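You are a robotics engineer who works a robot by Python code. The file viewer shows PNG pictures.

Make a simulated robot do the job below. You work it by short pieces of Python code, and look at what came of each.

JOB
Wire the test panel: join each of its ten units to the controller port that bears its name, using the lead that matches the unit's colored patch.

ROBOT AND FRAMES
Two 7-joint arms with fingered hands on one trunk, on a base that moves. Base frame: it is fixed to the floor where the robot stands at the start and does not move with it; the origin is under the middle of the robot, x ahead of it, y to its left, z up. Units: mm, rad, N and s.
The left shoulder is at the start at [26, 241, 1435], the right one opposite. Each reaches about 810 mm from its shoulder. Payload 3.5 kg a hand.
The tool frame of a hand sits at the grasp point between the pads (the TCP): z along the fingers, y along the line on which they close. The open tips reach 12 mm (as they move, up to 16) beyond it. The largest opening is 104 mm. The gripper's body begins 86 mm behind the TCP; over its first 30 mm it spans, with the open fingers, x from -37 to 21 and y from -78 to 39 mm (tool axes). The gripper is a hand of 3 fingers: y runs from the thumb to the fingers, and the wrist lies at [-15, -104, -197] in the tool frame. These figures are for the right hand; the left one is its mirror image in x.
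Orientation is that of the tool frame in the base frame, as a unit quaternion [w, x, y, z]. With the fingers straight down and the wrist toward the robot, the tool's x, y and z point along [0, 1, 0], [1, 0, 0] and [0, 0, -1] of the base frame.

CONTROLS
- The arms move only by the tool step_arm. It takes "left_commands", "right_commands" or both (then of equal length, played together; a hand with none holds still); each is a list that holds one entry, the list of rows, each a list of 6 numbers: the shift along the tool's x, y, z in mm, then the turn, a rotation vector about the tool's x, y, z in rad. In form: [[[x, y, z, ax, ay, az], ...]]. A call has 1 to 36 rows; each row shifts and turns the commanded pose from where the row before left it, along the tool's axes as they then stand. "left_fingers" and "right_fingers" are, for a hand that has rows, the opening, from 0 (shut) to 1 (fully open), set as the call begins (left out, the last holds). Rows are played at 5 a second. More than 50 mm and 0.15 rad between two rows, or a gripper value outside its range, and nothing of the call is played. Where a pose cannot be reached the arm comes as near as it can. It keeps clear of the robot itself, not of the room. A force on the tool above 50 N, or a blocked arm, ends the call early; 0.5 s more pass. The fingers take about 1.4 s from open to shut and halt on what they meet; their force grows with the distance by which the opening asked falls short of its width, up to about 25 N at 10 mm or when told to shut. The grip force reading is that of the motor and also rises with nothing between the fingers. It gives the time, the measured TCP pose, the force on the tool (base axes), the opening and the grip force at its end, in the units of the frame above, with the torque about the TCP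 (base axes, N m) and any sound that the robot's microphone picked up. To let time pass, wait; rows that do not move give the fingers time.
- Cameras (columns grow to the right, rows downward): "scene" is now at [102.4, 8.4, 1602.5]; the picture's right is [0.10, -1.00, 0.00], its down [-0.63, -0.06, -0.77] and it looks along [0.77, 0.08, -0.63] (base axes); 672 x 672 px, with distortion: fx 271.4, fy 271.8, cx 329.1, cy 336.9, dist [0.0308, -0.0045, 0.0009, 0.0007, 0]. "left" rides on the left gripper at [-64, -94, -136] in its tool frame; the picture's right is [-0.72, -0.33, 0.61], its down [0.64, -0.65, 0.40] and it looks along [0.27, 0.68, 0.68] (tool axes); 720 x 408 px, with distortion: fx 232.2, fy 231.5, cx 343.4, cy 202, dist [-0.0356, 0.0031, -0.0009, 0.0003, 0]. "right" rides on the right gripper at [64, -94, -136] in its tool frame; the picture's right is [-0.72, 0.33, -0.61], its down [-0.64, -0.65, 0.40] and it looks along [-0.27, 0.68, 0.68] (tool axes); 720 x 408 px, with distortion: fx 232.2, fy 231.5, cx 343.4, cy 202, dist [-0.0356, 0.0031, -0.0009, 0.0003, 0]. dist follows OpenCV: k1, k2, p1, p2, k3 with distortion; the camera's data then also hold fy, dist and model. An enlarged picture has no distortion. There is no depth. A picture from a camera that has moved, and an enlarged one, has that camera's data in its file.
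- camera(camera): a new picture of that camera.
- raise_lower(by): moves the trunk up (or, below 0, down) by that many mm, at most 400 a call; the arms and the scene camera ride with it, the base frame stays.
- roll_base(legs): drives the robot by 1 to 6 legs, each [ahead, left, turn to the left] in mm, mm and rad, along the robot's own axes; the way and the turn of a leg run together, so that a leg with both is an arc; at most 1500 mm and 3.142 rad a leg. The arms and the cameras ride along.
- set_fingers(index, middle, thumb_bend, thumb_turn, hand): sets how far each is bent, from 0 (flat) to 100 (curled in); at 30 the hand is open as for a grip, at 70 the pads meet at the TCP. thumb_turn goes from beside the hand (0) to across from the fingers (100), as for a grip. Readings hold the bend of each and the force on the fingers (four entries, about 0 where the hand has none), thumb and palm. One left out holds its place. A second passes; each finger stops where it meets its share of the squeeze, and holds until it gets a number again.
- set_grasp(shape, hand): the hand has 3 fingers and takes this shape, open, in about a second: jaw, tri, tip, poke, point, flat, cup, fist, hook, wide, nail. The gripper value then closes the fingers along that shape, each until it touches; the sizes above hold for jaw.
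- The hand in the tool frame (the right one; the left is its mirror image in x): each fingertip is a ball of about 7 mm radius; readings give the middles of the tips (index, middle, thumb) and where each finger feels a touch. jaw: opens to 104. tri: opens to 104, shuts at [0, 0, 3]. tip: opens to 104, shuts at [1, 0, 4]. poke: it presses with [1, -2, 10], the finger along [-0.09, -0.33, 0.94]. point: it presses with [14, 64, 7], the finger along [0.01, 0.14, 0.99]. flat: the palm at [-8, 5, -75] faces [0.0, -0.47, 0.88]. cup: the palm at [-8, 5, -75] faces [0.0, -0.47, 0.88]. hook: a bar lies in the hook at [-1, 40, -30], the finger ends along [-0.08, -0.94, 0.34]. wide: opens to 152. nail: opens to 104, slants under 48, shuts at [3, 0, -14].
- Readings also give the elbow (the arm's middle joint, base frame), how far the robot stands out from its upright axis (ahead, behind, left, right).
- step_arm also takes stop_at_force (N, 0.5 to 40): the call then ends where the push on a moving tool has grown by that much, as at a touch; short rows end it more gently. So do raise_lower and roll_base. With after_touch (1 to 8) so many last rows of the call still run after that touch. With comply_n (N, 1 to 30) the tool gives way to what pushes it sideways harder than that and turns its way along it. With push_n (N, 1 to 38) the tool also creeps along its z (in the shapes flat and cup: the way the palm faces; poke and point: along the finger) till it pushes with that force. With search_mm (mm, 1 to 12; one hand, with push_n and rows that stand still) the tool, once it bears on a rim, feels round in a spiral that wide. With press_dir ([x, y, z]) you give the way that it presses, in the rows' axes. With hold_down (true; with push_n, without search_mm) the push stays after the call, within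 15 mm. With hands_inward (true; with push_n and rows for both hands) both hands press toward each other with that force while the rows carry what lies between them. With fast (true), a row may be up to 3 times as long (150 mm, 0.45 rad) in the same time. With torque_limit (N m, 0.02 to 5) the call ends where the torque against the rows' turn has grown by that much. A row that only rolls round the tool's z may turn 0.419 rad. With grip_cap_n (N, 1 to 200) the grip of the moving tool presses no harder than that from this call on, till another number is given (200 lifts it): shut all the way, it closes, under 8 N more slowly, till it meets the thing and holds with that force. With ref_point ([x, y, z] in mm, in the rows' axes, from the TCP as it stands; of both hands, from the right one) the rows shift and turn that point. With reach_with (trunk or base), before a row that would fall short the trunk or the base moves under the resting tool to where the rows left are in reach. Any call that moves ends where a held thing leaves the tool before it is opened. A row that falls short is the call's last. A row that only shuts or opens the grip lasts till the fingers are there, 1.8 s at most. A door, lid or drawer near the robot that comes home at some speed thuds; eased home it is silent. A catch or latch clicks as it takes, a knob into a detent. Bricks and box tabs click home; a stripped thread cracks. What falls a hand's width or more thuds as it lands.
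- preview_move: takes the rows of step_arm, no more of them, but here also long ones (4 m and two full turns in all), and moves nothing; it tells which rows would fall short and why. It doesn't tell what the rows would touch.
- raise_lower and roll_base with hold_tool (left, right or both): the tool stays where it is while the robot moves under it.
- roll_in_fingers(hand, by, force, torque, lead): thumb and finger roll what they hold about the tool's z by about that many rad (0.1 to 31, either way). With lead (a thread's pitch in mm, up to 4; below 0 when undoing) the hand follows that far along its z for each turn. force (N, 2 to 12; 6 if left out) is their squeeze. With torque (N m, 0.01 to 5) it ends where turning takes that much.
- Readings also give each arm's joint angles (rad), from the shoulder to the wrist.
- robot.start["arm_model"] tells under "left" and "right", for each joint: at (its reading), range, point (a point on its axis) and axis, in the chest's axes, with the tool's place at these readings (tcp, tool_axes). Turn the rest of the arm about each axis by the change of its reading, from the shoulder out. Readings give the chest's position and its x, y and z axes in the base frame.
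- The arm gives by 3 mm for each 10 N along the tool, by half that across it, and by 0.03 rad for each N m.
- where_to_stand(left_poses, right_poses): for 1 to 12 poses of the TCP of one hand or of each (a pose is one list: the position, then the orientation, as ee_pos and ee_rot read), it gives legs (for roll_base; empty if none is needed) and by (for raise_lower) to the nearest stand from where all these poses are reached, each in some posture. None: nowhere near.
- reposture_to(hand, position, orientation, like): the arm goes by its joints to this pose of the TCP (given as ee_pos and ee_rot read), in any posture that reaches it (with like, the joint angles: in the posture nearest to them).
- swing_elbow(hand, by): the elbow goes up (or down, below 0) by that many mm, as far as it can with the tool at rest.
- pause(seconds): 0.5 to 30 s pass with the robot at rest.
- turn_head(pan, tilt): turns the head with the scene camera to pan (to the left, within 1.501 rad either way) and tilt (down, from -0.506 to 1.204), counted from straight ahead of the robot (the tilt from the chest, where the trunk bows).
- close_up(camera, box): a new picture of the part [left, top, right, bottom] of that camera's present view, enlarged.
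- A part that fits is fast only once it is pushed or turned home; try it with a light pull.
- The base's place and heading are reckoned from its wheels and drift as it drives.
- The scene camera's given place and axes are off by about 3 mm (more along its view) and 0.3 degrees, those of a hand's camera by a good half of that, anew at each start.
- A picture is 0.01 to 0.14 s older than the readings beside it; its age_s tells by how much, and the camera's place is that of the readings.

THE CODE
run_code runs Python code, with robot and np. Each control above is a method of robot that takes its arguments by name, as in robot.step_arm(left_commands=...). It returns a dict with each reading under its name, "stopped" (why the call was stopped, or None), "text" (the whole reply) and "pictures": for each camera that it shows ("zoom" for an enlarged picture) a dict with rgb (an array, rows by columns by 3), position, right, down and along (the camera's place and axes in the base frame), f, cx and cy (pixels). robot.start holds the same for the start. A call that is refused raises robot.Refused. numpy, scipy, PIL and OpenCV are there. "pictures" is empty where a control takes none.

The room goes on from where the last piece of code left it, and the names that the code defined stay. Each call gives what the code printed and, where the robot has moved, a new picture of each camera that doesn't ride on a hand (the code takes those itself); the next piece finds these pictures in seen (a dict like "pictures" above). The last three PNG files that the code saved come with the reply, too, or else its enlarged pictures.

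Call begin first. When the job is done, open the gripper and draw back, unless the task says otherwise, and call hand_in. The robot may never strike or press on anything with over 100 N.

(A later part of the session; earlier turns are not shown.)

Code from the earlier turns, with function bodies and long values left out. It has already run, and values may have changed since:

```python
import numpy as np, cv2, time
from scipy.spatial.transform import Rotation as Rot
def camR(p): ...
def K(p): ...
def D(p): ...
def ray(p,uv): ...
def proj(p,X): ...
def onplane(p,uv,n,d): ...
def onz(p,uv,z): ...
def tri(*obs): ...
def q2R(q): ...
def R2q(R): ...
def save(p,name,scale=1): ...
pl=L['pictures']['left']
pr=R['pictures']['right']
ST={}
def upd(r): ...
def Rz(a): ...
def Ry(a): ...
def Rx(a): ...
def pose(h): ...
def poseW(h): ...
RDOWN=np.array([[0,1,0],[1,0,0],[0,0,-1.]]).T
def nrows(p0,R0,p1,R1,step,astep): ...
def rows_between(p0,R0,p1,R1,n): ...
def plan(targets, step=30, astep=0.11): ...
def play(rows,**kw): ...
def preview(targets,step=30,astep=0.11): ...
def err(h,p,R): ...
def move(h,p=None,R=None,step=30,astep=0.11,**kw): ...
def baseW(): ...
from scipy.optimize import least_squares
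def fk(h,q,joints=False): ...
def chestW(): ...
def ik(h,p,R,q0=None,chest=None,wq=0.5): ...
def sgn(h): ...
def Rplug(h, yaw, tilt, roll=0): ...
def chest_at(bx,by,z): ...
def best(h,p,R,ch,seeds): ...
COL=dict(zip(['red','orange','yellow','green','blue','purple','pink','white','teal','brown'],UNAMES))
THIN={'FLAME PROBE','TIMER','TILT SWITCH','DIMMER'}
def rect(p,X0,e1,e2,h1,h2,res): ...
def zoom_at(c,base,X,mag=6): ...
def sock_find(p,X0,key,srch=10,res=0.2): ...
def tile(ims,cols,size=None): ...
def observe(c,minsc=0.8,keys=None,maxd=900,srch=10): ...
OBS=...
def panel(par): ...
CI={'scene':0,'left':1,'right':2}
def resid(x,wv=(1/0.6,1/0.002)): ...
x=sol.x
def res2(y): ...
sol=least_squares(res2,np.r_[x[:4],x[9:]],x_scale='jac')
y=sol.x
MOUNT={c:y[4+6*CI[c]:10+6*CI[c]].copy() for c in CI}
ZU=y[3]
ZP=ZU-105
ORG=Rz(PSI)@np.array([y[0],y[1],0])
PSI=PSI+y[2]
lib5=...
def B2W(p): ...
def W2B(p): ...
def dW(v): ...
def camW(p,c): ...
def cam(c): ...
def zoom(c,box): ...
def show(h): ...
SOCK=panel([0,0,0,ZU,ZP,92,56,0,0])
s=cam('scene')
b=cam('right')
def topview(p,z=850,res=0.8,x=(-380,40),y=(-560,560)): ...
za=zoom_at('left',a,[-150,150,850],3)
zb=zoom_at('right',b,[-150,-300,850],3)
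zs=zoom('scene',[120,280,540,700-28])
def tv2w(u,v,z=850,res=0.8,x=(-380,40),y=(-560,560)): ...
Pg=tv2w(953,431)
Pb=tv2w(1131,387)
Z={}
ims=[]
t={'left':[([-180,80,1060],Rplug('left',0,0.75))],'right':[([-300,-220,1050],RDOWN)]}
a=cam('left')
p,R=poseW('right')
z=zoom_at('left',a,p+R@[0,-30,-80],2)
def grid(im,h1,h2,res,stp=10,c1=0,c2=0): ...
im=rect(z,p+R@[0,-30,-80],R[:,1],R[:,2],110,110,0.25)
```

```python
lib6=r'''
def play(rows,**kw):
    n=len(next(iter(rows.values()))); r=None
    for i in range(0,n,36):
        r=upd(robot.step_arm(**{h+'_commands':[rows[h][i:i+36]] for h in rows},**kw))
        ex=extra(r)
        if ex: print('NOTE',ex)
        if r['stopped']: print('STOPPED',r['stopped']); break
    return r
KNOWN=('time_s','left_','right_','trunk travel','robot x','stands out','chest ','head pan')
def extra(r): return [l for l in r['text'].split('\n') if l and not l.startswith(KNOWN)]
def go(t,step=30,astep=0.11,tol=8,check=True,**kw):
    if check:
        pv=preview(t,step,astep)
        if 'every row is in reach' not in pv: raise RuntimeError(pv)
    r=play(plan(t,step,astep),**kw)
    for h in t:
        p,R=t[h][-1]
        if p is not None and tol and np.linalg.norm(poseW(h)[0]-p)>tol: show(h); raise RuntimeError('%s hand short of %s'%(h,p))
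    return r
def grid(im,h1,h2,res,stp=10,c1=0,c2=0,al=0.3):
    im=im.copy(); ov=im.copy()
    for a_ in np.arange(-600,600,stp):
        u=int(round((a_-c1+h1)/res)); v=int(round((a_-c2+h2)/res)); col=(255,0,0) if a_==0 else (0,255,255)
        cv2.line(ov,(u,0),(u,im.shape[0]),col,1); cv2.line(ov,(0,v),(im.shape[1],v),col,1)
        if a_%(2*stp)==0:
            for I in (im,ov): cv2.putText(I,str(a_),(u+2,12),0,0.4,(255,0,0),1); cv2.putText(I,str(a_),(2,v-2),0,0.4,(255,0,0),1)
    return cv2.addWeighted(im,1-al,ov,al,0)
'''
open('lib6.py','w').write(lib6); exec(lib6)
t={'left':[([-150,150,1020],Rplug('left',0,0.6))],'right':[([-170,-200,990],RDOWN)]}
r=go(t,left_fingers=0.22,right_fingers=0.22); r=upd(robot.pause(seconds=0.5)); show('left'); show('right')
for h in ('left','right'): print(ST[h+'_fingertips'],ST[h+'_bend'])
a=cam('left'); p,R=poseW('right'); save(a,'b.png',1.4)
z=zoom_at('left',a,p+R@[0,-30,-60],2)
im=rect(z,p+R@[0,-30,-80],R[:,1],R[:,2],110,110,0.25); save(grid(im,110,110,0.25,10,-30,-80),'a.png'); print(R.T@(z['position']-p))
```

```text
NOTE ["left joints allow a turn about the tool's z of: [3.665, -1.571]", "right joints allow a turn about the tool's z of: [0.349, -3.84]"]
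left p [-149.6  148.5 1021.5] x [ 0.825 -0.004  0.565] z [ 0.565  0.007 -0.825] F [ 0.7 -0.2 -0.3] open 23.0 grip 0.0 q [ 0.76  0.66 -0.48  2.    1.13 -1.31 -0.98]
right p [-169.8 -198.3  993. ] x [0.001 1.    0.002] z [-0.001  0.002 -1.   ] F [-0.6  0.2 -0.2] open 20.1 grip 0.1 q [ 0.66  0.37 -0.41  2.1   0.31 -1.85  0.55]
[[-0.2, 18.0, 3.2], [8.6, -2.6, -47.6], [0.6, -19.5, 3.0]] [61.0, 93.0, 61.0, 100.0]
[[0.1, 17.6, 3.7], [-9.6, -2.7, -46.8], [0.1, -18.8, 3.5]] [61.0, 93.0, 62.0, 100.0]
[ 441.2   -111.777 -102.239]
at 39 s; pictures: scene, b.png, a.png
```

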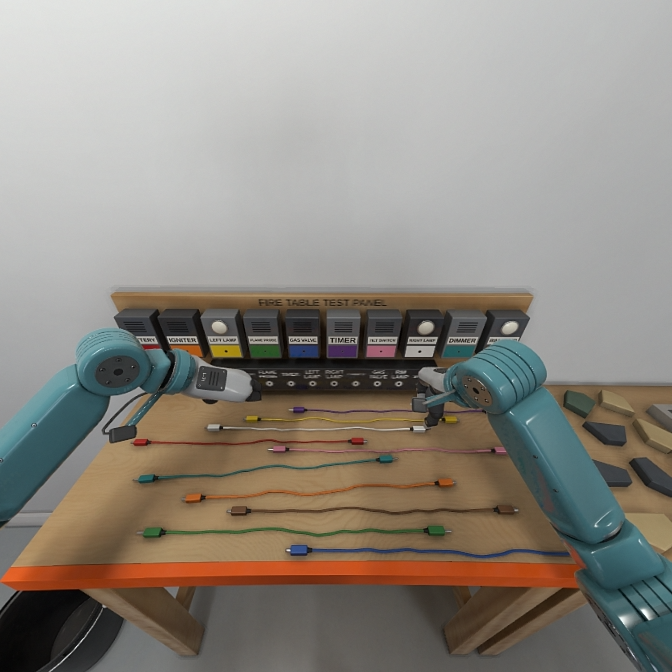

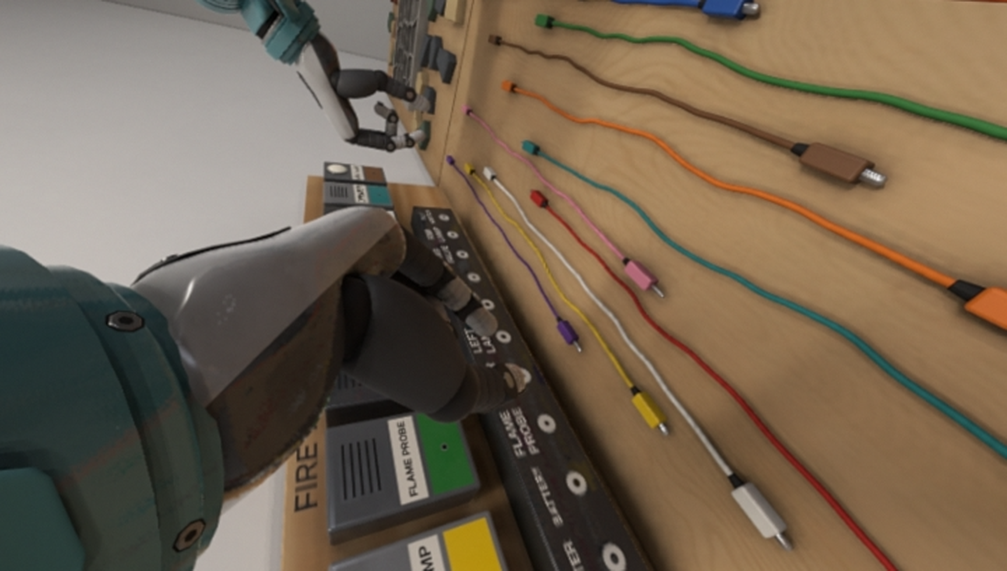

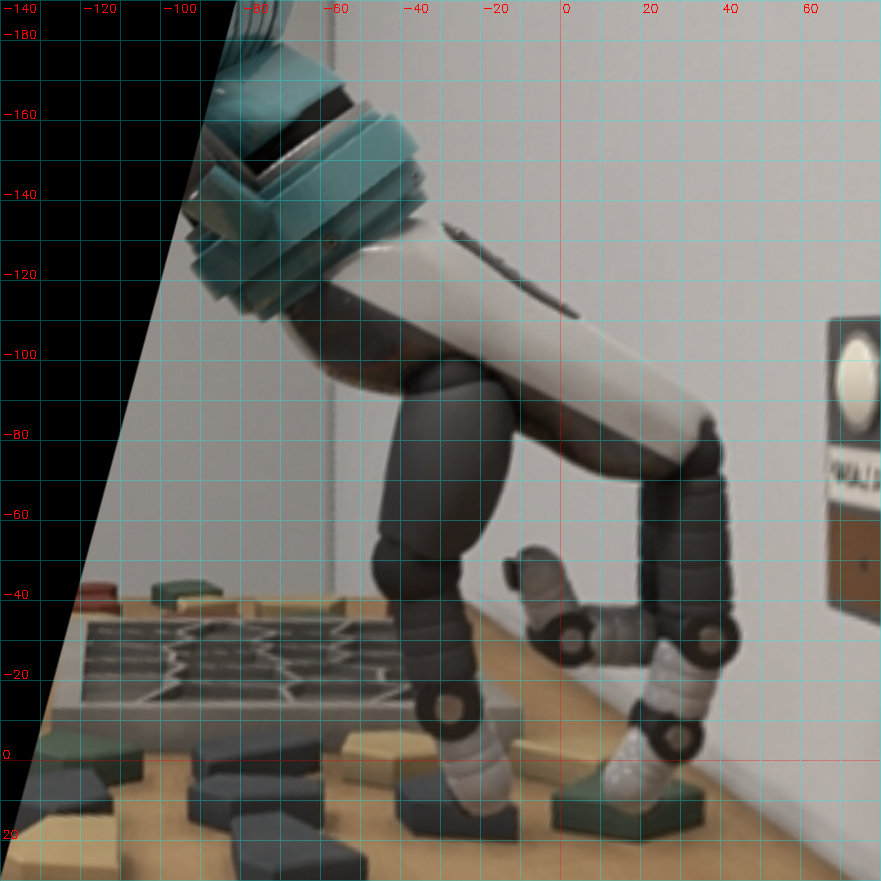

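```python
lib7=r'''
def observe(c,minsc=0.85,keys=None,maxd=900,srch=8,base=None):
    base=base or cam(c); ims=[]; out=[]
    for key in keys or SOCK:
        X0=SOCK[key]; d=X0-base['position']
        if np.linalg.norm(d)>maxd or d[0]/np.linalg.norm(d)<0.3: continue
        z=zoom_at(c,base,X0,6)
        if z is None: continue
        X,sc,im=sock_find(z,X0,key,srch=srch)
        im=cv2.resize(im,(120,120)); cv2.putText(im,'%.2f'%sc,(2,12),0,0.4,(0,255,0),1); ims.append(im)
        if sc>minsc:
            o,v=ray(z,proj(z,X)); out.append(dict(c=c,key=key,o=o,v=v,X=X,sc=sc))
    return out,ims
def relocalize(cams=('scene',),keys=None,apply=True,srch=10):
    global ORG,PSI
    O=[]
    for c in cams: O+=observe(c,keys=keys,maxd=900 if c=='scene' else 450,srch=srch)[0]
    def f(x): return np.concatenate([np.cross(o['v'],Rz(x[2])@SOCK[o['key']]+[x[0],x[1],0]-o['o']) for o in O]+[[x[2]*20]])
    s=least_squares(f,np.zeros(3),loss='soft_l1',x_scale=[1,1,0.002]); x=s.x
    print('reloc n',len(O),'shift',x[:2].round(2),'turn',round(x[2],4),'rms',np.sqrt((s.fun**2).sum()/max(1,len(O))).round(2))
    if apply and len(O)>=3: ORG=W2B([x[0],x[1],0]); PSI=PSI+x[2]
    return O
def topview(p,z=852,res=0.8,x=(-380,40),y=(-560,560)):
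    return rect(p,[(x[0]+x[1])/2,(y[0]+y[1])/2,z],[0,-1,0],[-1,0,0],(y[1]-y[0])/2,(x[1]-x[0])/2,res)
# plug model: centre c, axes Rp (x along pin, y left, z up)
PL,PW,PH,PR=28.,12.,12.,1.8
def pin_dims(thin): return (14.,1.75) if thin else (9.5,2.75)
_sp=np.random.default_rng(1).normal(size=(150,3)); _sp/=np.linalg.norm(_sp,axis=1)[:,None]
def body_corners(): return np.array([[a*(PL/2-PR),b*(PW/2-PR),c*(PH/2-PR)] for a in(-1,1) for b in(-1,1) for c in(-1,1)])
def outline(z,c,Rp,thin,n=7):
    # list of (model point on axis/corner, radius, image normal, kind) for silhouette samples
    out=[]; C=body_corners(); uv=proj(z,c+C@Rp.T); hull=cv2.convexHull(uv.astype(np.float32),returnPoints=False)[:,0]; m=uv.mean(0)
    for i,j in zip(hull,np.roll(hull,-1)):
        d=uv[j]-uv[i]; L=np.linalg.norm(d)
        if L<3: continue
        nn=np.array([d[1],-d[0]])/L
        if nn@(uv[i]-m)<0: nn=-nn
        k=max(2,int(np.linalg.norm(C[j]-C[i])/1.2))
        for t in (np.arange(k)+0.5)/k: out.append((C[i]+t*(C[j]-C[i]),PR,nn,0))
    Lp,rp=pin_dims(thin); a=np.array([PL/2,0,0]); b=np.array([PL/2+Lp-rp,0,0]); ua,ub=proj(z,c+np.array([a,b])@Rp.T); d=(ub-ua)/np.linalg.norm(ub-ua); nn=np.array([d[1],-d[0]])
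    hp=uv[hull].astype(np.float32); sc=z['f']/((c-z['position'])@z['along'])
    cand=[(a+t*(b-a),rp,s*nn,1) for t in np.linspace(0,1,10) for s in(-1,1)]+[(b,rp,np.cos(t)*d+np.sin(t)*nn,1) for t in np.linspace(-1.2,1.2,5)]
    for q in cand:
        u=sil_pt(z,c,Rp,q)
        if cv2.pointPolygonTest(hp,(float(u[0]),float(u[1])),True)<-(PR+0.7)*sc: out.append(q)
    return out
def sil_pts(z,c,Rp,Q):
    P=c+np.array([q[0] for q in Q])@Rp.T; rr=np.array([q[1] for q in Q]); N=np.array([q[2] for q in Q])
    X=(P-z['position'])@camR(z); x=X[:,:2]/X[:,2:]; uv=x*z['f']+[z['cx'],z['cy']]
    ext=z['f']*rr/X[:,2]*np.sqrt(1+(x*N).sum(1)**2)
    return uv+N*ext[:,None]
def sil_pt(z,c,Rp,q): return sil_pts(z,c,Rp,[q])[0]
def samp(img,uv): return cv2.remap(img,uv[...,0].astype(np.float32),uv[...,1].astype(np.float32),cv2.INTER_LINEAR,borderMode=cv2.BORDER_REPLICATE)
HUE=dict(red=0,orange=24,yellow=50,green=125,blue=222,purple=268,pink=342,teal=180,brown=22)
def colmask(rgb,col):
    hsv=cv2.cvtColor(rgb.astype(np.float32)/255,cv2.COLOR_RGB2HSV); H,S,V=hsv[...,0],hsv[...,1],hsv[...,2]
    if col=='white': return np.clip((0.33-S)/0.1,0,1)*np.clip((V-0.25)/0.1,0,1)
    dh=np.abs((H-HUE[col]+180)%360-180)
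    w,s0=dict(red=(14,.55),orange=(11,.68),yellow=(11,.66),green=(50,.25),blue=(35,.25),purple=(45,.25),pink=(25,.2),teal=(45,.25),brown=(7,.4))[col]
    return np.clip((w-dh)/(0.3*w)+0.5,0,1)*np.clip((S-s0)/0.1+0.5,0,1)*np.clip((V-0.06)/0.04,0,1)
def fit_plug(Zs,c,Rp,col,free=(0,1,5),prior=None,ranges=(5,3,2,1.2,0.8,0.8),usepin=True):
    thin=COL[col] in THIN; c=np.array(c,float); Rp=Rp.copy(); c0=c.copy(); R0=Rp.copy(); free=list(free)
    prior=np.array(prior if prior is not None else [10,10,10,.3,.3,.3])
    Ms=[cv2.GaussianBlur(colmask(z['rgb'],col).astype(np.float32),(0,0),1) for z in Zs]
    Gs=[cv2.GaussianBlur(z['rgb'].astype(np.float32),(0,0),1) for z in Zs]
    for rg in ranges:
        data=[]
        for z,M,G in zip(Zs,Ms,Gs):
            Q=outline(z,c,Rp,thin); sc=z['f']/((c-z['position'])@z['along']); uv=sil_pts(z,c,Rp,Q); N=np.array([q[2] for q in Q]); kd=np.array([q[3] for q in Q])
            ts=np.arange(-rg-0.3,rg+0.31,0.05); P=uv[:,None]+N[:,None]*ts[None,:,None]*sc
            m=samp(M,P); g=samp(G,P); k=5
            dm=m[:,:-2*k]-m[:,2*k:]; dg=np.linalg.norm(g[:,k-2:-k-2]-g[:,k+2:-k+2],axis=2); tt=ts[k:-k]
            e=np.where(kd[:,None]==0,np.clip(dm,0,1)*np.minimum(dg,60)/60*3,dg/40*(rg<=2 and usepin))*np.exp(-0.5*(tt/rg)**2)
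            i=e.argmax(1); w=np.clip(e.max(1),0,1); w[w<0.25]=0
            inb=(uv[:,0]>2)&(uv[:,1]>2)&(uv[:,0]<M.shape[1]-3)&(uv[:,1]<M.shape[0]-3); w*=inb
            data.append((z,Q,N,uv+N*tt[i][:,None]*sc,w,sc))
        def st(x):
            d=np.zeros(6); d[free]=x; return c+d[:3],Rp@Rot.from_rotvec(d[3:]).as_matrix()
        def f(x):
            c1,R1=st(x); r=[((sil_pts(z,c1,R1,Q)-T)*N).sum(1)/sc*w for z,Q,N,T,w,sc in data]
            return np.concatenate(r+[np.r_[c1-c0,Rot.from_matrix(R0.T@R1).as_rotvec()]/prior*0.2])
        s=least_squares(f,np.zeros(len(free)),loss='cauchy',f_scale=max(0.15,rg*0.2),x_scale=np.array([1,1,1,.05,.05,.05])[free]); c,Rp=st(s.x)
    inl=[int(((np.abs(((sil_pts(z,c,Rp,Q)-T)*N).sum(1)/sc)<0.3)&(w>0)).sum()) for z,Q,N,T,w,sc in data]
    return c,Rp,[(a,len(d[1])) for a,d in zip(inl,data)]
def draw_plug(z,c,Rp,col,half=32,size=450,marks=()):
    thin=COL[col] in THIN; sc=z['f']/((c-z['position'])@z['along']); u0=proj(z,c+Rp[:,0]*5); k=size/(2*half*sc)
    M=np.array([[k,0,size/2-k*u0[0]],[0,k,size/2-k*u0[1]]]); im=cv2.warpAffine(z['rgb'],M,(size,size),flags=cv2.INTER_CUBIC)
    for u in sil_pts(z,c,Rp,outline(z,c,Rp,thin)):
        u=M@np.r_[u,1]; cv2.circle(im,(int(round(u[0])),int(round(u[1]))),1,(0,255,0) if col not in('green','teal') else (255,0,255),-1)
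    for X in marks:
        u=M@np.r_[proj(z,X),1]; cv2.drawMarker(im,(int(round(u[0])),int(round(u[1]))),(0,255,255),cv2.MARKER_CROSS,12,1)
    return im
ZPLUG=855.4
def yaw_of(Rp): return float(np.arctan2(Rp[1,0],Rp[0,0]))
def pitch_of(Rp): return float(np.arcsin(Rp[2,0]))
def find_plug(col,xy,yaw,cams=('scene',),free=(0,1,5),name='a.png'):
    c=np.array([xy[0],xy[1],ZPLUG]); Zs=[z for z in (zoom_at(k,cam(k),c,8 if k=='scene' else 4) for k in cams) if z is not None]
    c,Rp,inl=fit_plug(Zs,c,Rz(yaw),col,free=free,ranges=(8,5,3,2,1.2,0.8,0.8))
    print(col,'c',c.round(1),'yaw',round(yaw_of(Rp),3),inl); ims=[draw_plug(z,c,Rp,col) for z in Zs]
    if name: save(tile(ims,len(ims)),name)
    return c,Rp,ims
'''
open('lib7.py','w').write(lib7); exec(lib7)
KNOWN=KNOWN+('left joints','right joints')
t={'left':[([-200,300,1020],Rplug('left',0.3,0.7))],'right':[([-200,-380,1020],Rplug('right',-0.6,0.7))]}
r=go(t)
r=upd(robot.roll_base(legs=[[0,-75,0]])); r=upd(robot.pause(seconds=0.5)); print(baseW())
RK=[('u','BATTERY'),('u','LEFT LAMP'),('u','GAS VALVE'),('u','RIGHT LAMP'),('u','RIM LAMP'),('p','IGNITER'),('p','TIMER'),('p','DIMMER'),('p','TILT SWITCH')]
O=relocalize(keys=RK)
cL,RL,_=find_plug('purple',(-36,66),np.pi/2,cams=('scene','left','right'),free=(0,1,2,5),name='a.png')
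cR,RR,_=find_plug('purple',(-36,-433),-np.pi/2,cams=('scene','right','left'),free=(0,1,2,5),name='b.png')
```

```text
[-671.034  -85.216    0.003]
reloc n 9 shift [-0.25  0.6 ] turn 0.0004 rms 0.07
purple c [-41.6  63.1 855.3] yaw 1.608 [(40, 89), (8, 87)]
purple c [ -40.9 -428.7  854.5] yaw -1.501 [(26, 87), (22, 91), (0, 71)]
at 44 s; pictures: scene, a.png, b.png
```

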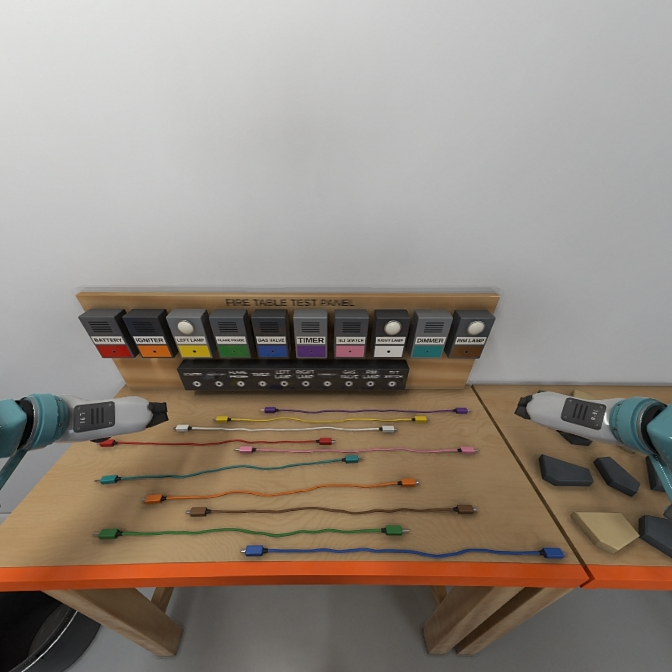

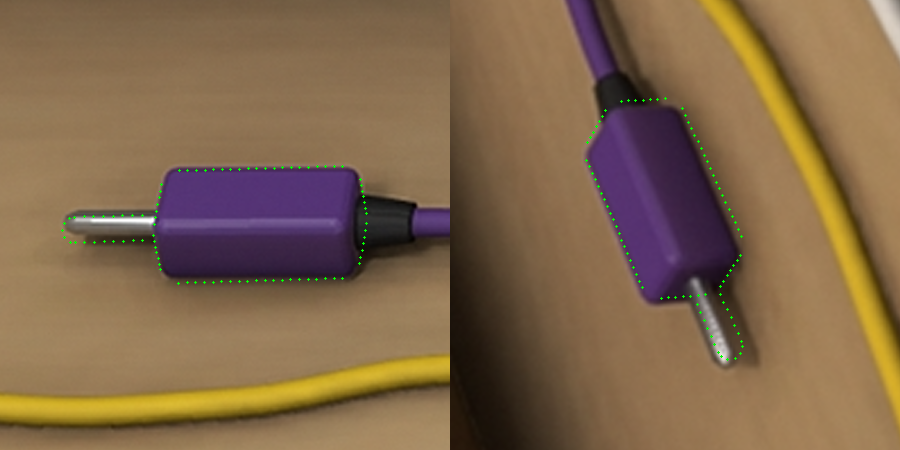

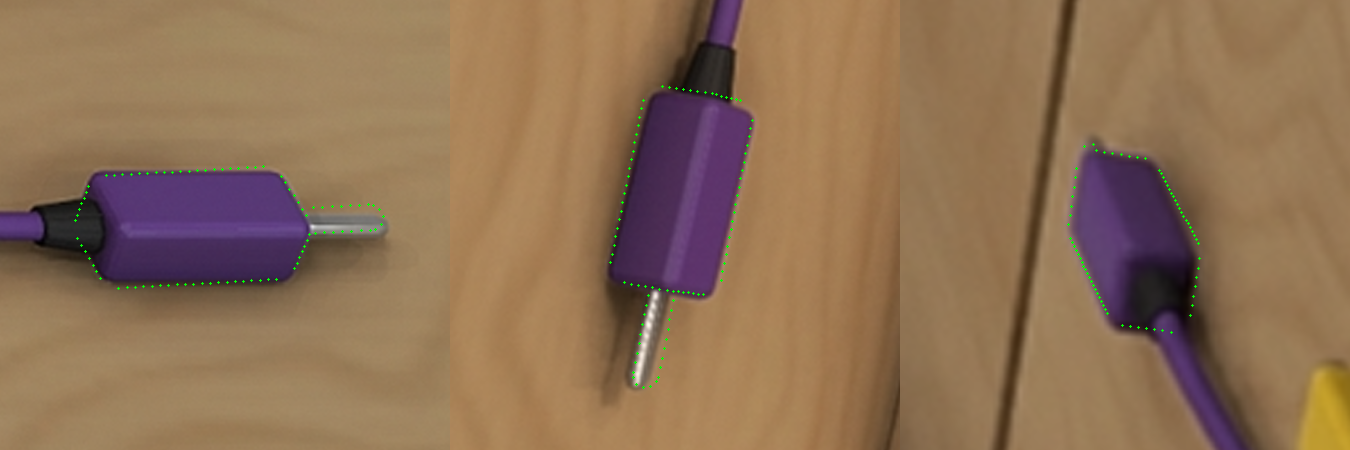

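```python
src=open('lib7.py').read()
i=src.index('def fit_plug'); j=src.index('def draw_plug')
newfit=r'''
def shifted(z,o):
    z=dict(z); z['position']=z['position']+o[0]*z['right']+o[1]*z['down']; return z
def fit_plug(Zs,c,Rp,col,free=(0,1,5),prior=None,ranges=(5,3,2,1.2,0.8,0.8),usepin=True,vs=1.0):
    thin=COL[col] in THIN; c=np.array(c,float); Rp=Rp.copy(); c0=c.copy(); R0=Rp.copy(); free=list(free); nf=len(free)
    prior=np.array(prior if prior is not None else [10,10,10,.3,.3,.3]); off=np.zeros((len(Zs),2))
    Ms=[cv2.GaussianBlur(colmask(z['rgb'],col).astype(np.float32),(0,0),1) for z in Zs]
    Gs=[cv2.GaussianBlur(z['rgb'].astype(np.float32),(0,0),1) for z in Zs]
    for rg in ranges:
        data=[]
        for z0,M,G,o in zip(Zs,Ms,Gs,off):
            z=shifted(z0,o)
            Q=outline(z,c,Rp,thin); sc=z['f']/((c-z['position'])@z['along']); uv=sil_pts(z,c,Rp,Q); N=np.array([q[2] for q in Q]); kd=np.array([q[3] for q in Q])
            ts=np.arange(-rg-0.3,rg+0.31,0.05); P=uv[:,None]+N[:,None]*ts[None,:,None]*sc
            m=samp(M,P); g=samp(G,P); k=5
            dm=m[:,:-2*k]-m[:,2*k:]; dg=np.linalg.norm(g[:,k-2:-k-2]-g[:,k+2:-k+2],axis=2); tt=ts[k:-k]
            e=np.where(kd[:,None]==0,np.clip(dm,0,1)*dg/15,dg/40*(rg<=0.6 and usepin))*np.exp(-0.5*(tt/rg)**2)
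            i=e.argmax(1); w=np.clip(e.max(1),0,1); w[w<0.25]=0; w[kd==1]*=0.6
            inb=(uv[:,0]>2)&(uv[:,1]>2)&(uv[:,0]<M.shape[1]-3)&(uv[:,1]<M.shape[0]-3); w*=inb
            data.append((z0,Q,N,uv+N*tt[i][:,None]*sc,w,sc))
        def st(x):
            d=np.zeros(6); d[free]=x[:nf]; return c+d[:3],Rp@Rot.from_rotvec(d[3:]).as_matrix(),off+x[nf:].reshape(-1,2)
        fs=max(0.15,rg*0.2)
        def f(x):
            c1,R1,o1=st(x); r=[((sil_pts(shifted(z,o),c1,R1,Q)-T)*N).sum(1)/sc*w for (z,Q,N,T,w,sc),o in zip(data,o1)]
            r=[np.sign(a)*fs*np.sqrt(np.log1p((a/fs)**2)) for a in r]
            return np.concatenate(r+[np.r_[c1-c0,Rot.from_matrix(R0.T@R1).as_rotvec()]/prior*0.15,o1.ravel()/vs*0.15])
        s=least_squares(f,np.zeros(nf+off.size),x_scale=np.r_[np.array([1,1,1,.05,.05,.05])[free],np.ones(off.size)],max_nfev=15); c,Rp,off=st(s.x)
    ZZ=[shifted(z,o) for z,o in zip(Zs,off)]; global FITDATA
    FITDATA=[(zz,)+d[1:] for zz,d in zip(ZZ,data)]
    inl=[int(((np.abs(((sil_pts(z,c,Rp,Q)-T)*N).sum(1)/sc)<0.3)&(w>0)).sum()) for z,Q,N,T,w,sc in FITDATA]
    return c,Rp,[(a,len(d[1]),o.round(1).tolist()) for a,d,o in zip(inl,data,off)],ZZ
def find_plug(col,xy,yaw,cams=('scene',),free=(0,1,5),name='a.png'):
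    c=np.array([xy[0],xy[1],ZPLUG]); Zs=[z for z in (zoom_at(k,cam(k),c,8 if k=='scene' else 4) for k in cams) if z is not None]
    c,Rp,inl,Zs=fit_plug(Zs,c,Rz(yaw),col,free=free,ranges=(8,5,3,2,1.2,0.8,0.6,0.5))
    print(col,'c',c.round(1),'yaw',round(yaw_of(Rp),3),inl); ims=[draw_plug(z,c,Rp,col) for z in Zs]
    if name: save(tile(ims,len(ims)),name)
    return c,Rp,ims
'''
open('lib8.py','w').write(newfit); exec(newfit)
# dimension fit
sets=[]
for col,xy,yw,cams in (('purple',(-41,63),1.57,('scene','left')),('purple',(-41,-429),-1.57,('scene','right')),('green',(-305,-202),-1.57,('scene','right')),('orange',(-250,249),1.6,('scene','left')),('yellow',(-69,180),1.57,('scene','left'))):
    c,Rp,ims=find_plug(col,xy,yw,cams=cams,name=None); sets.append((c,Rp,FITDATA,ims))
def fd(x):
    L_,W_,H_,r_=x[:4]; out=[]; k=4
    sc0=np.array([PL/2-PR,PW/2-PR,PH/2-PR]); sc1=np.array([L_/2-r_,W_/2-r_,H_/2-r_])
    for c,Rp,dat,_ in sets:
        for z,Q,N,T,w,sc in dat:
            m=np.array([q[3]==0 for q in Q]); Q2=[(q[0]*sc1/sc0,r_,q[2],0) for q in Q]
            out.append((((sil_pts(shifted(z,x[k:k+2]),c,Rp,Q2)-T)*N).sum(1)/sc*w)[m]); k+=2
    return np.concatenate(out)
n=sum(len(s_[2]) for s_ in sets)
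print(least_squares(fd,np.r_[PL,PW,PH,PR,np.zeros(2*n)],loss='cauchy',f_scale=0.2).x[:4])
save(tile([i for s_ in sets for i in s_[3]],4,(340,340)),'a.png')
```

```text
purple c [-40.9  63.3 855.4] yaw 1.574 [(68, 89, [-0.2, -0.4]), (36, 87, [-0.4, -0.1])]
purple c [ -41.2 -428.7  855.4] yaw -1.553 [(41, 87, [0.4, -0.4]), (40, 91, [1.0, -0.2])]
green c [-305.9 -201.4  855.4] yaw -1.569 [(70, 90, [0.0, -1.1])]
orange c [-251.4  243.7  855.4] yaw 1.628 [(66, 84, [0.9, -1.7]), (79, 90, [-1.3, 0.1])]
yellow c [-69.5 176.2 855.4] yaw 1.567 [(50, 86, [-0.1, -0.5]), (50, 88, [0.0, -0.2])]
[27.743 11.753 11.865  1.639]
at 44 s; pictures: a.png
```

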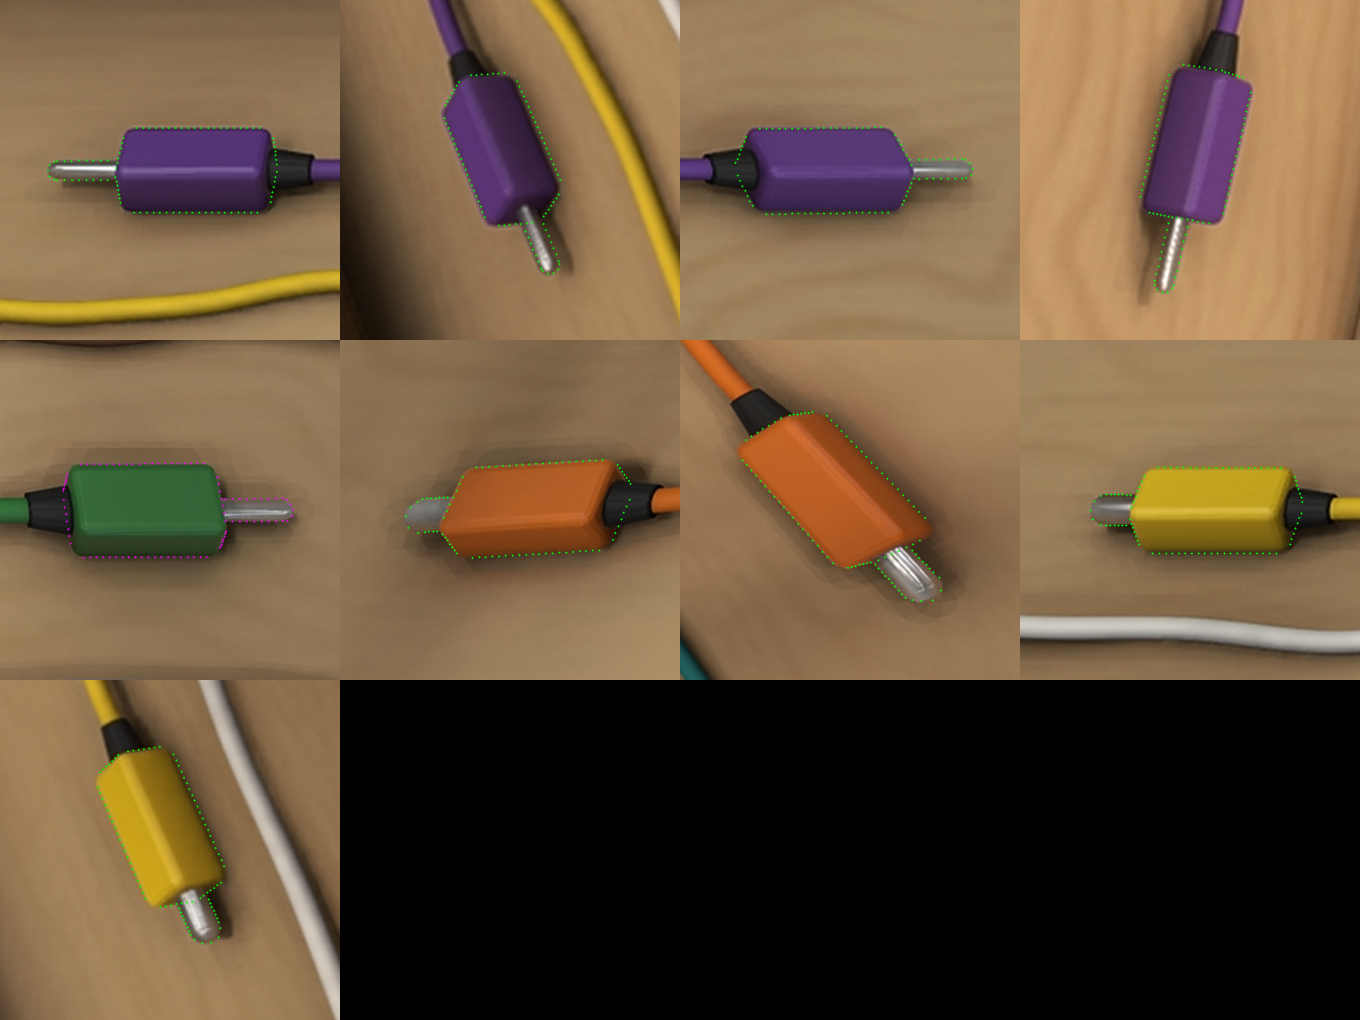

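```python
PL,PW,PH,PR=27.8,11.8,11.8,1.7
TILT=0.85
def tipmid(h):
    t=np.array(ST[h+'_fingertips']); return (t[0]+t[2])/2
def grasp_pose(h,c,yaw,dz=0,back=2.0,tilt=None):
    R=Rplug(h,yaw,TILT if tilt is None else tilt); g=np.array([c[0],c[1],856.8+dz])-back*np.array([np.cos(yaw),np.sin(yaw),0])
    return g-R@np.array([0,-0.6,3.6]),R
cR=np.array([-41.2,-428.7,855.4]); yR=-1.56
t={'right':[grasp_pose('right',cR+[-60,0,0],yR,90),grasp_pose('right',cR,yR,25)]}
r=go(t,right_fingers=0.21); r=upd(robot.pause(seconds=0.5)); show('right'); print(B2W(ST['right_elbow']),ST['right_fingertips'])
c,Rp,ims=find_plug('purple',cR,yR,cams=('right',),name='a.png')
b=cam('right'); save(b,'b.png',1.4)
a=cam('left'); z=zoom_at('left',a,poseW('right')[0]+[-60,60,40],3); save(z,'c.png',1.3)
```

```text
right p [ -41.6 -423.6  885.8] x [-0.008  0.657 -0.754] z [ 0.007 -0.754 -0.657] F [0.3 1.  0.4] open 20.1 grip 0.1 q [ 0.78  0.27 -0.61  1.23 -0.4  -1.34  0.19]
[-404.555 -391.931 1019.5  ] [[0.1, 17.6, 3.7], [-9.6, -2.7, -46.8], [0.1, -18.8, 3.5]]
purple c [ -36.6 -435.1  855.4] yaw -1.565 [(62, 76, [2.1, 0.5])]
at 47 s; pictures: scene, a.png, b.png, c.png
```

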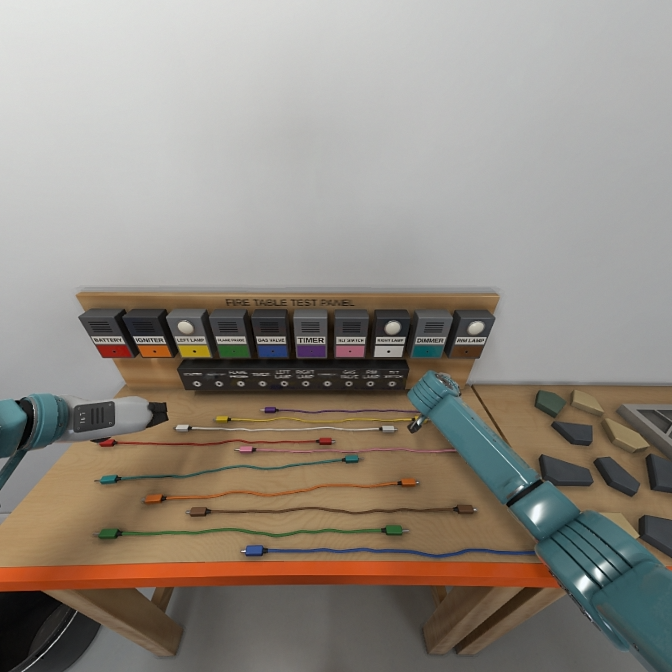

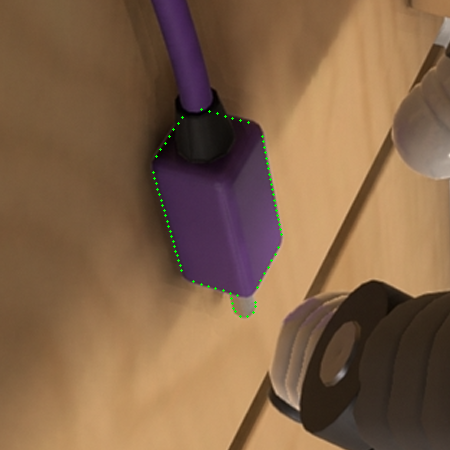

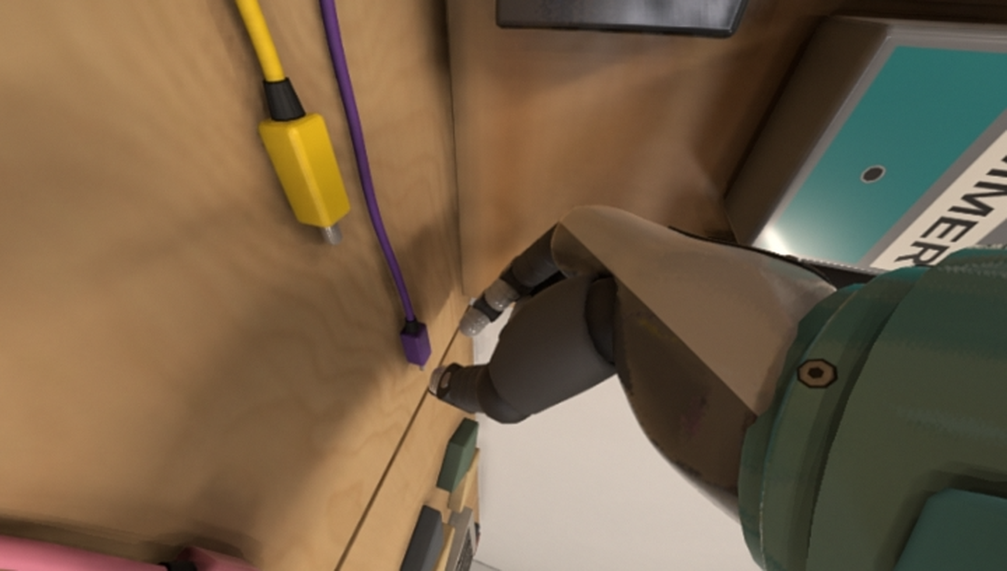

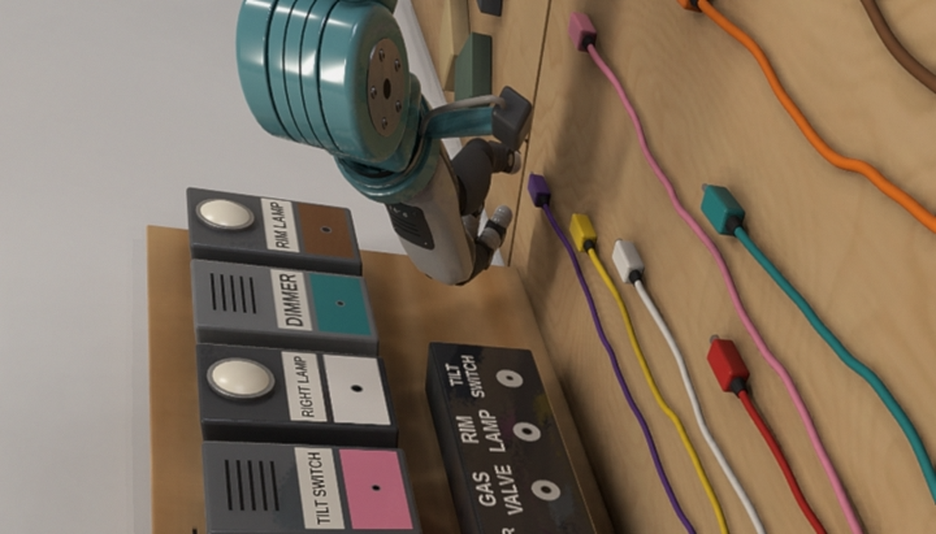

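```python
b=cam('right'); print(b['position'], b['right'], b['down'])
o,ims=observe('right',maxd=400,srch=12)
for k in o: print(k['key'],(k['X']-SOCK[k['key']]).round(1),k['sc'],k['v'])
cy,_,_=find_plug('yellow',(-69,-316),-1.57,cams=('left',),name=None)
for col,c0 in (('purple',cR),('yellow',np.array([-70,-316,855.4]))):
    z=zoom_at('right',b,c0,3)
    c,Rp,inl,Zs=fit_plug([z],c0,Rz(-1.57),col,free=(0,1,2,5),ranges=(8,5,3,2,1.2,0.8,0.6,0.5),vs=0.01); print(col,c,inl)
    ims.append(draw_plug(Zs[0],c,Rp,col))
# fingertips as seen by the camera
p,R=poseW('right'); tp=p+np.array(ST['right_fingertips'])@R.T
z=zoom_at('right',b,p,4); im=z['rgb'].copy()
for X in tp[[0,2]]:
    u=proj(z,X); cv2.circle(im,(int(u[0]),int(u[1])),int(z['f']*7/((X-z['position'])@z['along'])),(0,255,0),1)
save(im,'a.png',1.5); save(tile(ims[-2:],2),'b.png')
```

```text
[-131.385 -281.859  925.879] [ 0.325 -0.007  0.946] [-0.646 -0.732  0.217]
('u', 'DIMMER') [ 0.  -2.5 -0.6] 0.878078043460846 [ 0.804 -0.261  0.534]
yellow c [ -69.  -316.   855.4] yaw -1.57 [(0, 70, [0.0, 0.0])]
purple [ -36.809 -435.014  853.003] [(42, 76, [0.0, -0.0])]
yellow [ -67.177 -318.689  854.495] [(67, 83, [-0.0, 0.0])]
at 47 s; pictures: a.png, b.png
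```

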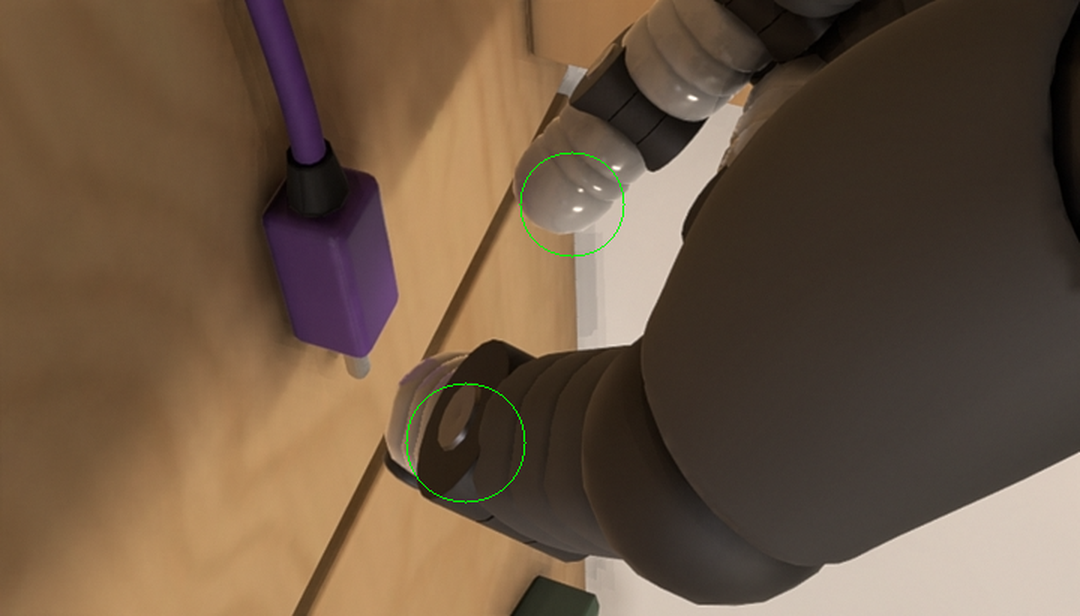

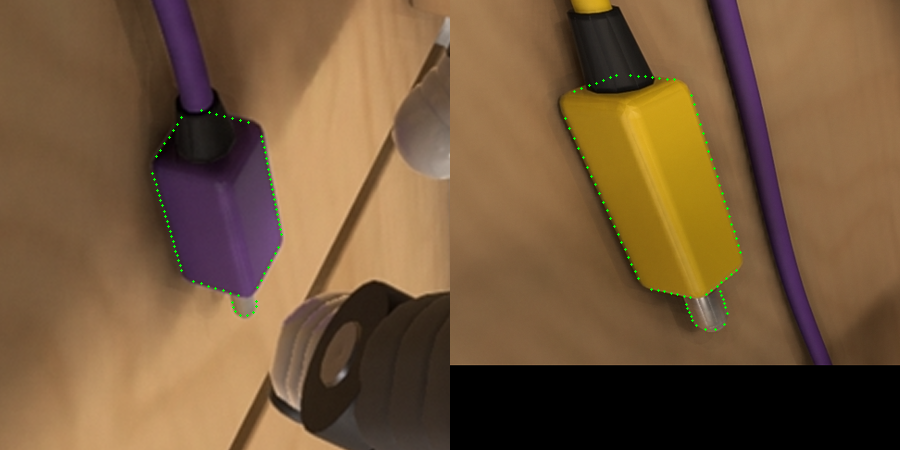

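```python
RAW=[]
for o in OBS:
    R_=Rz(0.379)@o['R']; U_,_,V_=np.linalg.svd(R_); R_=U_@V_
    RAW.append(dict(c=o['c'],key=o['key'],o=Rz(0.379)@o['o'],R=R_,d=R_.T@(Rz(0.379)@o['v']),stand=0))
def collect(c,stand,maxd=520,keys=None):
    base=cam(c); o,ims=observe(c,maxd=maxd,srch=10,base=base,keys=keys); m=MOUNT[c]
    Rc=camR(base); Rraw=Rc@Rot.from_rotvec(m[3:]).as_matrix().T; oraw=base['position']-Rraw@m[:3]
    for k in o: RAW.append(dict(c=c,key=k['key'],o=W2B(oraw),R=Rz(PSI)@Rraw,d=Rc.T@k['v'],stand=stand))
    if c!='scene':
        p,R=poseW(c); print(c,len(o),len(ims),'mount',(R.T@(oraw-p)).round(1))
    return o
collect('right',1)
r=go({'right':[grasp_pose('right',cR+[-130,0,0],yR,130)]})
V=[((-170,300,990),1.5,0.85,0,(-170,-400,990)),((-170,120,1000),1.2,0.2,0,(-170,-300,1000)),((-130,200,1050),0.8,0.6,0.5,(-130,-330,1050)),((-130,150,1040),-0.4,0.4,0,(-130,-300,1040)),((-150,150,1080),0.1,1.25,0,(-150,-330,1080))]
for pl_,yw,tl,rl,pr_ in V:
    t={'left':[(pl_,Rplug('left',yw,tl,-rl))],'right':[(pr_,Rplug('right',-yw,tl,rl))]}
    try: r=go(t)
    except RuntimeError as e: print(e); continue
    r=upd(robot.pause(seconds=0.5))
    for c in ('left','right'): collect(c,1)
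save(cam('right'),'a.png')
```

```text
right 1 2 mount [  64.7  -93.1 -135.6]
left 3 5 mount [ -64.9  -94.6 -135.5]
right 1 2 mount [  64.5  -92.6 -137.5]
left 8 15 mount [ -63.8  -93.5 -133.7]
right 7 9 mount [  63.9  -92.9 -133.9]
left 14 15 mount [ -64.5  -96.  -136.1]
right 12 12 mount [  63.3  -93.3 -136.6]
left 5 11 mount [ -64.6  -94.4 -134.1]
right 4 9 mount [  61.8  -94.3 -135.7]
left 13 13 mount [ -64.8  -93.2 -136.8]
right 9 10 mount [  64.2  -95.3 -134.1]
at 64 s; pictures: scene, a.png
```

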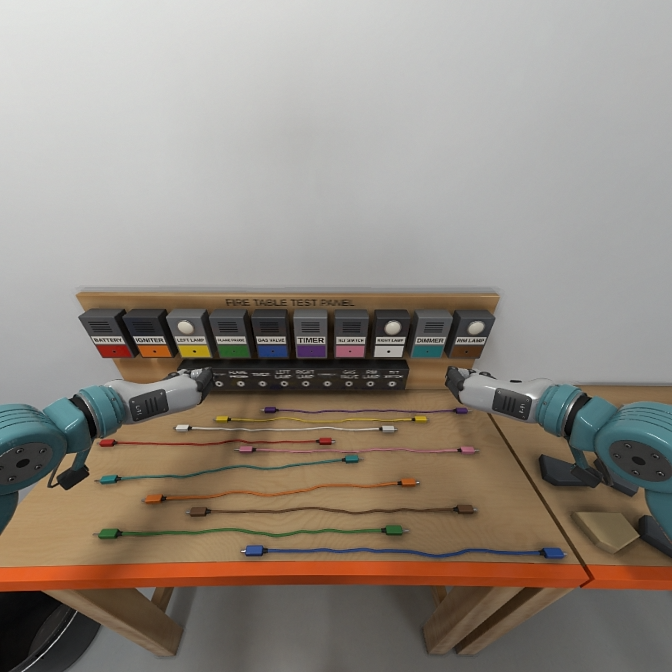

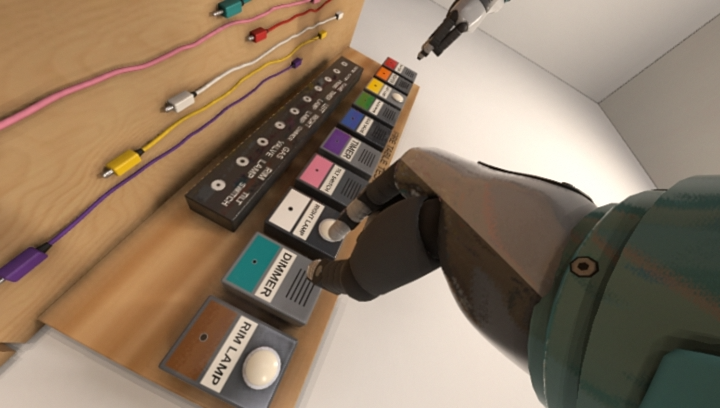

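```python
collect('scene',1,maxd=900,keys=[('u','BATTERY'),('u','LEFT LAMP'),('u','GAS VALVE'),('u','RIGHT LAMP'),('u','RIM LAMP'),('p','FLAME PROBE'),('p','RIGHT LAMP'),('p','TILT SWITCH')])
VI={}
for o in RAW: o['k']=VI.setdefault((o['c'],tuple(o['o'].round(0))),len(VI))
S0=panel([0,0,0,0,-105,92,56,0,0])
aS=np.array([S0[o['key']] for o in RAW]); aO=np.array([o['o'] for o in RAW]); aR=np.array([o['R'] for o in RAW]); aD=np.array([o['d'] for o in RAW])
aC=np.array([CI[o['c']] for o in RAW]); aK=np.array([o['k'] for o in RAW]); aT=np.array([o['stand'] for o in RAW])
def res3(x):
    zu=x[0]; st=x[1:7].reshape(2,3); M=x[7:25].reshape(3,6); V_=x[25:].reshape(-1,6)
    X=Rot.from_euler('z',st[aT,2:3]).apply(aS)+np.c_[st[aT,:2],np.full(len(aT),zu)]
    m=M[aC]+V_[aK]; oo=aO+np.einsum('nij,nj->ni',aR,m[:,:3]); v=np.einsum('nij,nj->ni',aR,Rot.from_rotvec(m[:,3:]).apply(aD))
    r=np.cross(v,X-oo)/0.1; r=np.sign(r)*np.sqrt(np.log1p(r**2/4))*2
    pm=np.array([[3,3,4.5,.005,.005,.005],[1.7,1.7,2.7,.003,.003,.003],[1.7,1.7,2.7,.003,.003,.003]])
    return np.r_[r.ravel(),(M/pm).ravel(),(V_/[.7,.7,.7,.002,.002,.002]).ravel(),(st[0]-st[1])/[3,3,0.003]]
x0=np.r_[ZU,ORG[:2],PSI,ORG[:2],PSI,MOUNT['scene'],MOUNT['left'],MOUNT['right'],np.zeros(6*len(VI))]
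sol=least_squares(res3,x0,x_scale='jac'); x=sol.x
sd=np.sqrt(np.diag(np.linalg.inv(sol.jac.T@sol.jac)))
print('zu',x[0],sd[0],x[1:7],sd[1:7],'was',ZU,ORG,PSI)
for c in CI: k=7+6*CI[c]; print(c,x[k:k+3].round(2),(x[k+3:k+6]*1000).round(1),'sd',sd[k:k+3].round(2),(sd[k+3:k+6]*1000).round(1))
V_=x[25:].reshape(-1,6); print(V_[:,:3].std(0),V_[:,3:].std(0)*1000)
MOUNT={c:x[7+6*CI[c]:13+6*CI[c]].copy() for c in CI}; ZU=x[0]; ZP=ZU-105; ORG=np.r_[x[4:6],0]; PSI=x[6]; SOCK=panel([0,0,0,ZU,ZP,92,56,0,0])
CAMT={'left':(np.array([-64,-94,-136.]),np.array([[-0.72,-0.33,0.61],[0.64,-0.65,0.40],[0.27,0.68,0.68]]).T),'right':(np.array([64,-94,-136.]),np.array([[-0.72,0.33,-0.61],[-0.64,-0.65,0.40],[-0.27,0.68,0.68]]).T)}
for h in CAMT:
    a=robot.start['pictures'] if False else None
    Rraw=[pl,pr][h=='right']; U_,_,V2=np.linalg.svd(q2R(robot.start[h+'_ee_rot']).T@camR(Rraw)); print(h,(U_@V2).T.round(4))
ims=[]
for h in ('left','right'):
    b=cam(h); p,R=poseW(h); z=zoom_at(h,b,p,4)
    U_,_,V2=np.linalg.svd(CAMT[h][1]); Rn=U_@V2; m=MOUNT[h]
    zt=dict(z); zt['position']=CAMT[h][0]+Rn@m[:3]; zt['right'],zt['down'],zt['along']=(Rn@Rot.from_rotvec(m[3:]).as_matrix()).T
    im=z['rgb'].copy()
    for X in np.array(ST[h+'_fingertips'])[[0,2]]:
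        u=proj(zt,X); cv2.circle(im,(int(u[0]),int(u[1])),int(z['f']*7/((X-zt['position'])@zt['along'])),(0,255,0),1)
    ims.append(im)
save(tile(ims,2),'a.png')
```

```text
zu 1013.9027150431195 0.5124489884163238 [866.135 199.732   0.362 866.145 199.556   0.362] [0.404 0.445 0.001 0.368 0.344 0.001] was 1013.7522790385696 [865.623 201.102   0.   ] 0.36241621021494586
scene [ 0.8  -3.51  3.96] [-0.2  5.4 -1.5] sd [0.66 0.73 0.65] [1.5 1.5 1.4]
left [-0.83 -0.45  0.46] [-1.2  4.4 -1.6] sd [0.51 0.39 0.44] [1.  0.7 0.7]
right [ 1.57 -1.03  3.75] [-0.   0.3  1.4] sd [0.53 0.39 0.4 ] [1.  0.8 0.8]
[0.452 0.451 0.562] [0.47  0.709 1.156]
left [[-0.719 -0.328  0.613]
 [ 0.642 -0.65   0.406]
 [ 0.266  0.685  0.678]]
right [[-0.719  0.326 -0.614]
 [-0.641 -0.653  0.403]
 [-0.27   0.683  0.678]]
at 64 s; pictures: a.png
```

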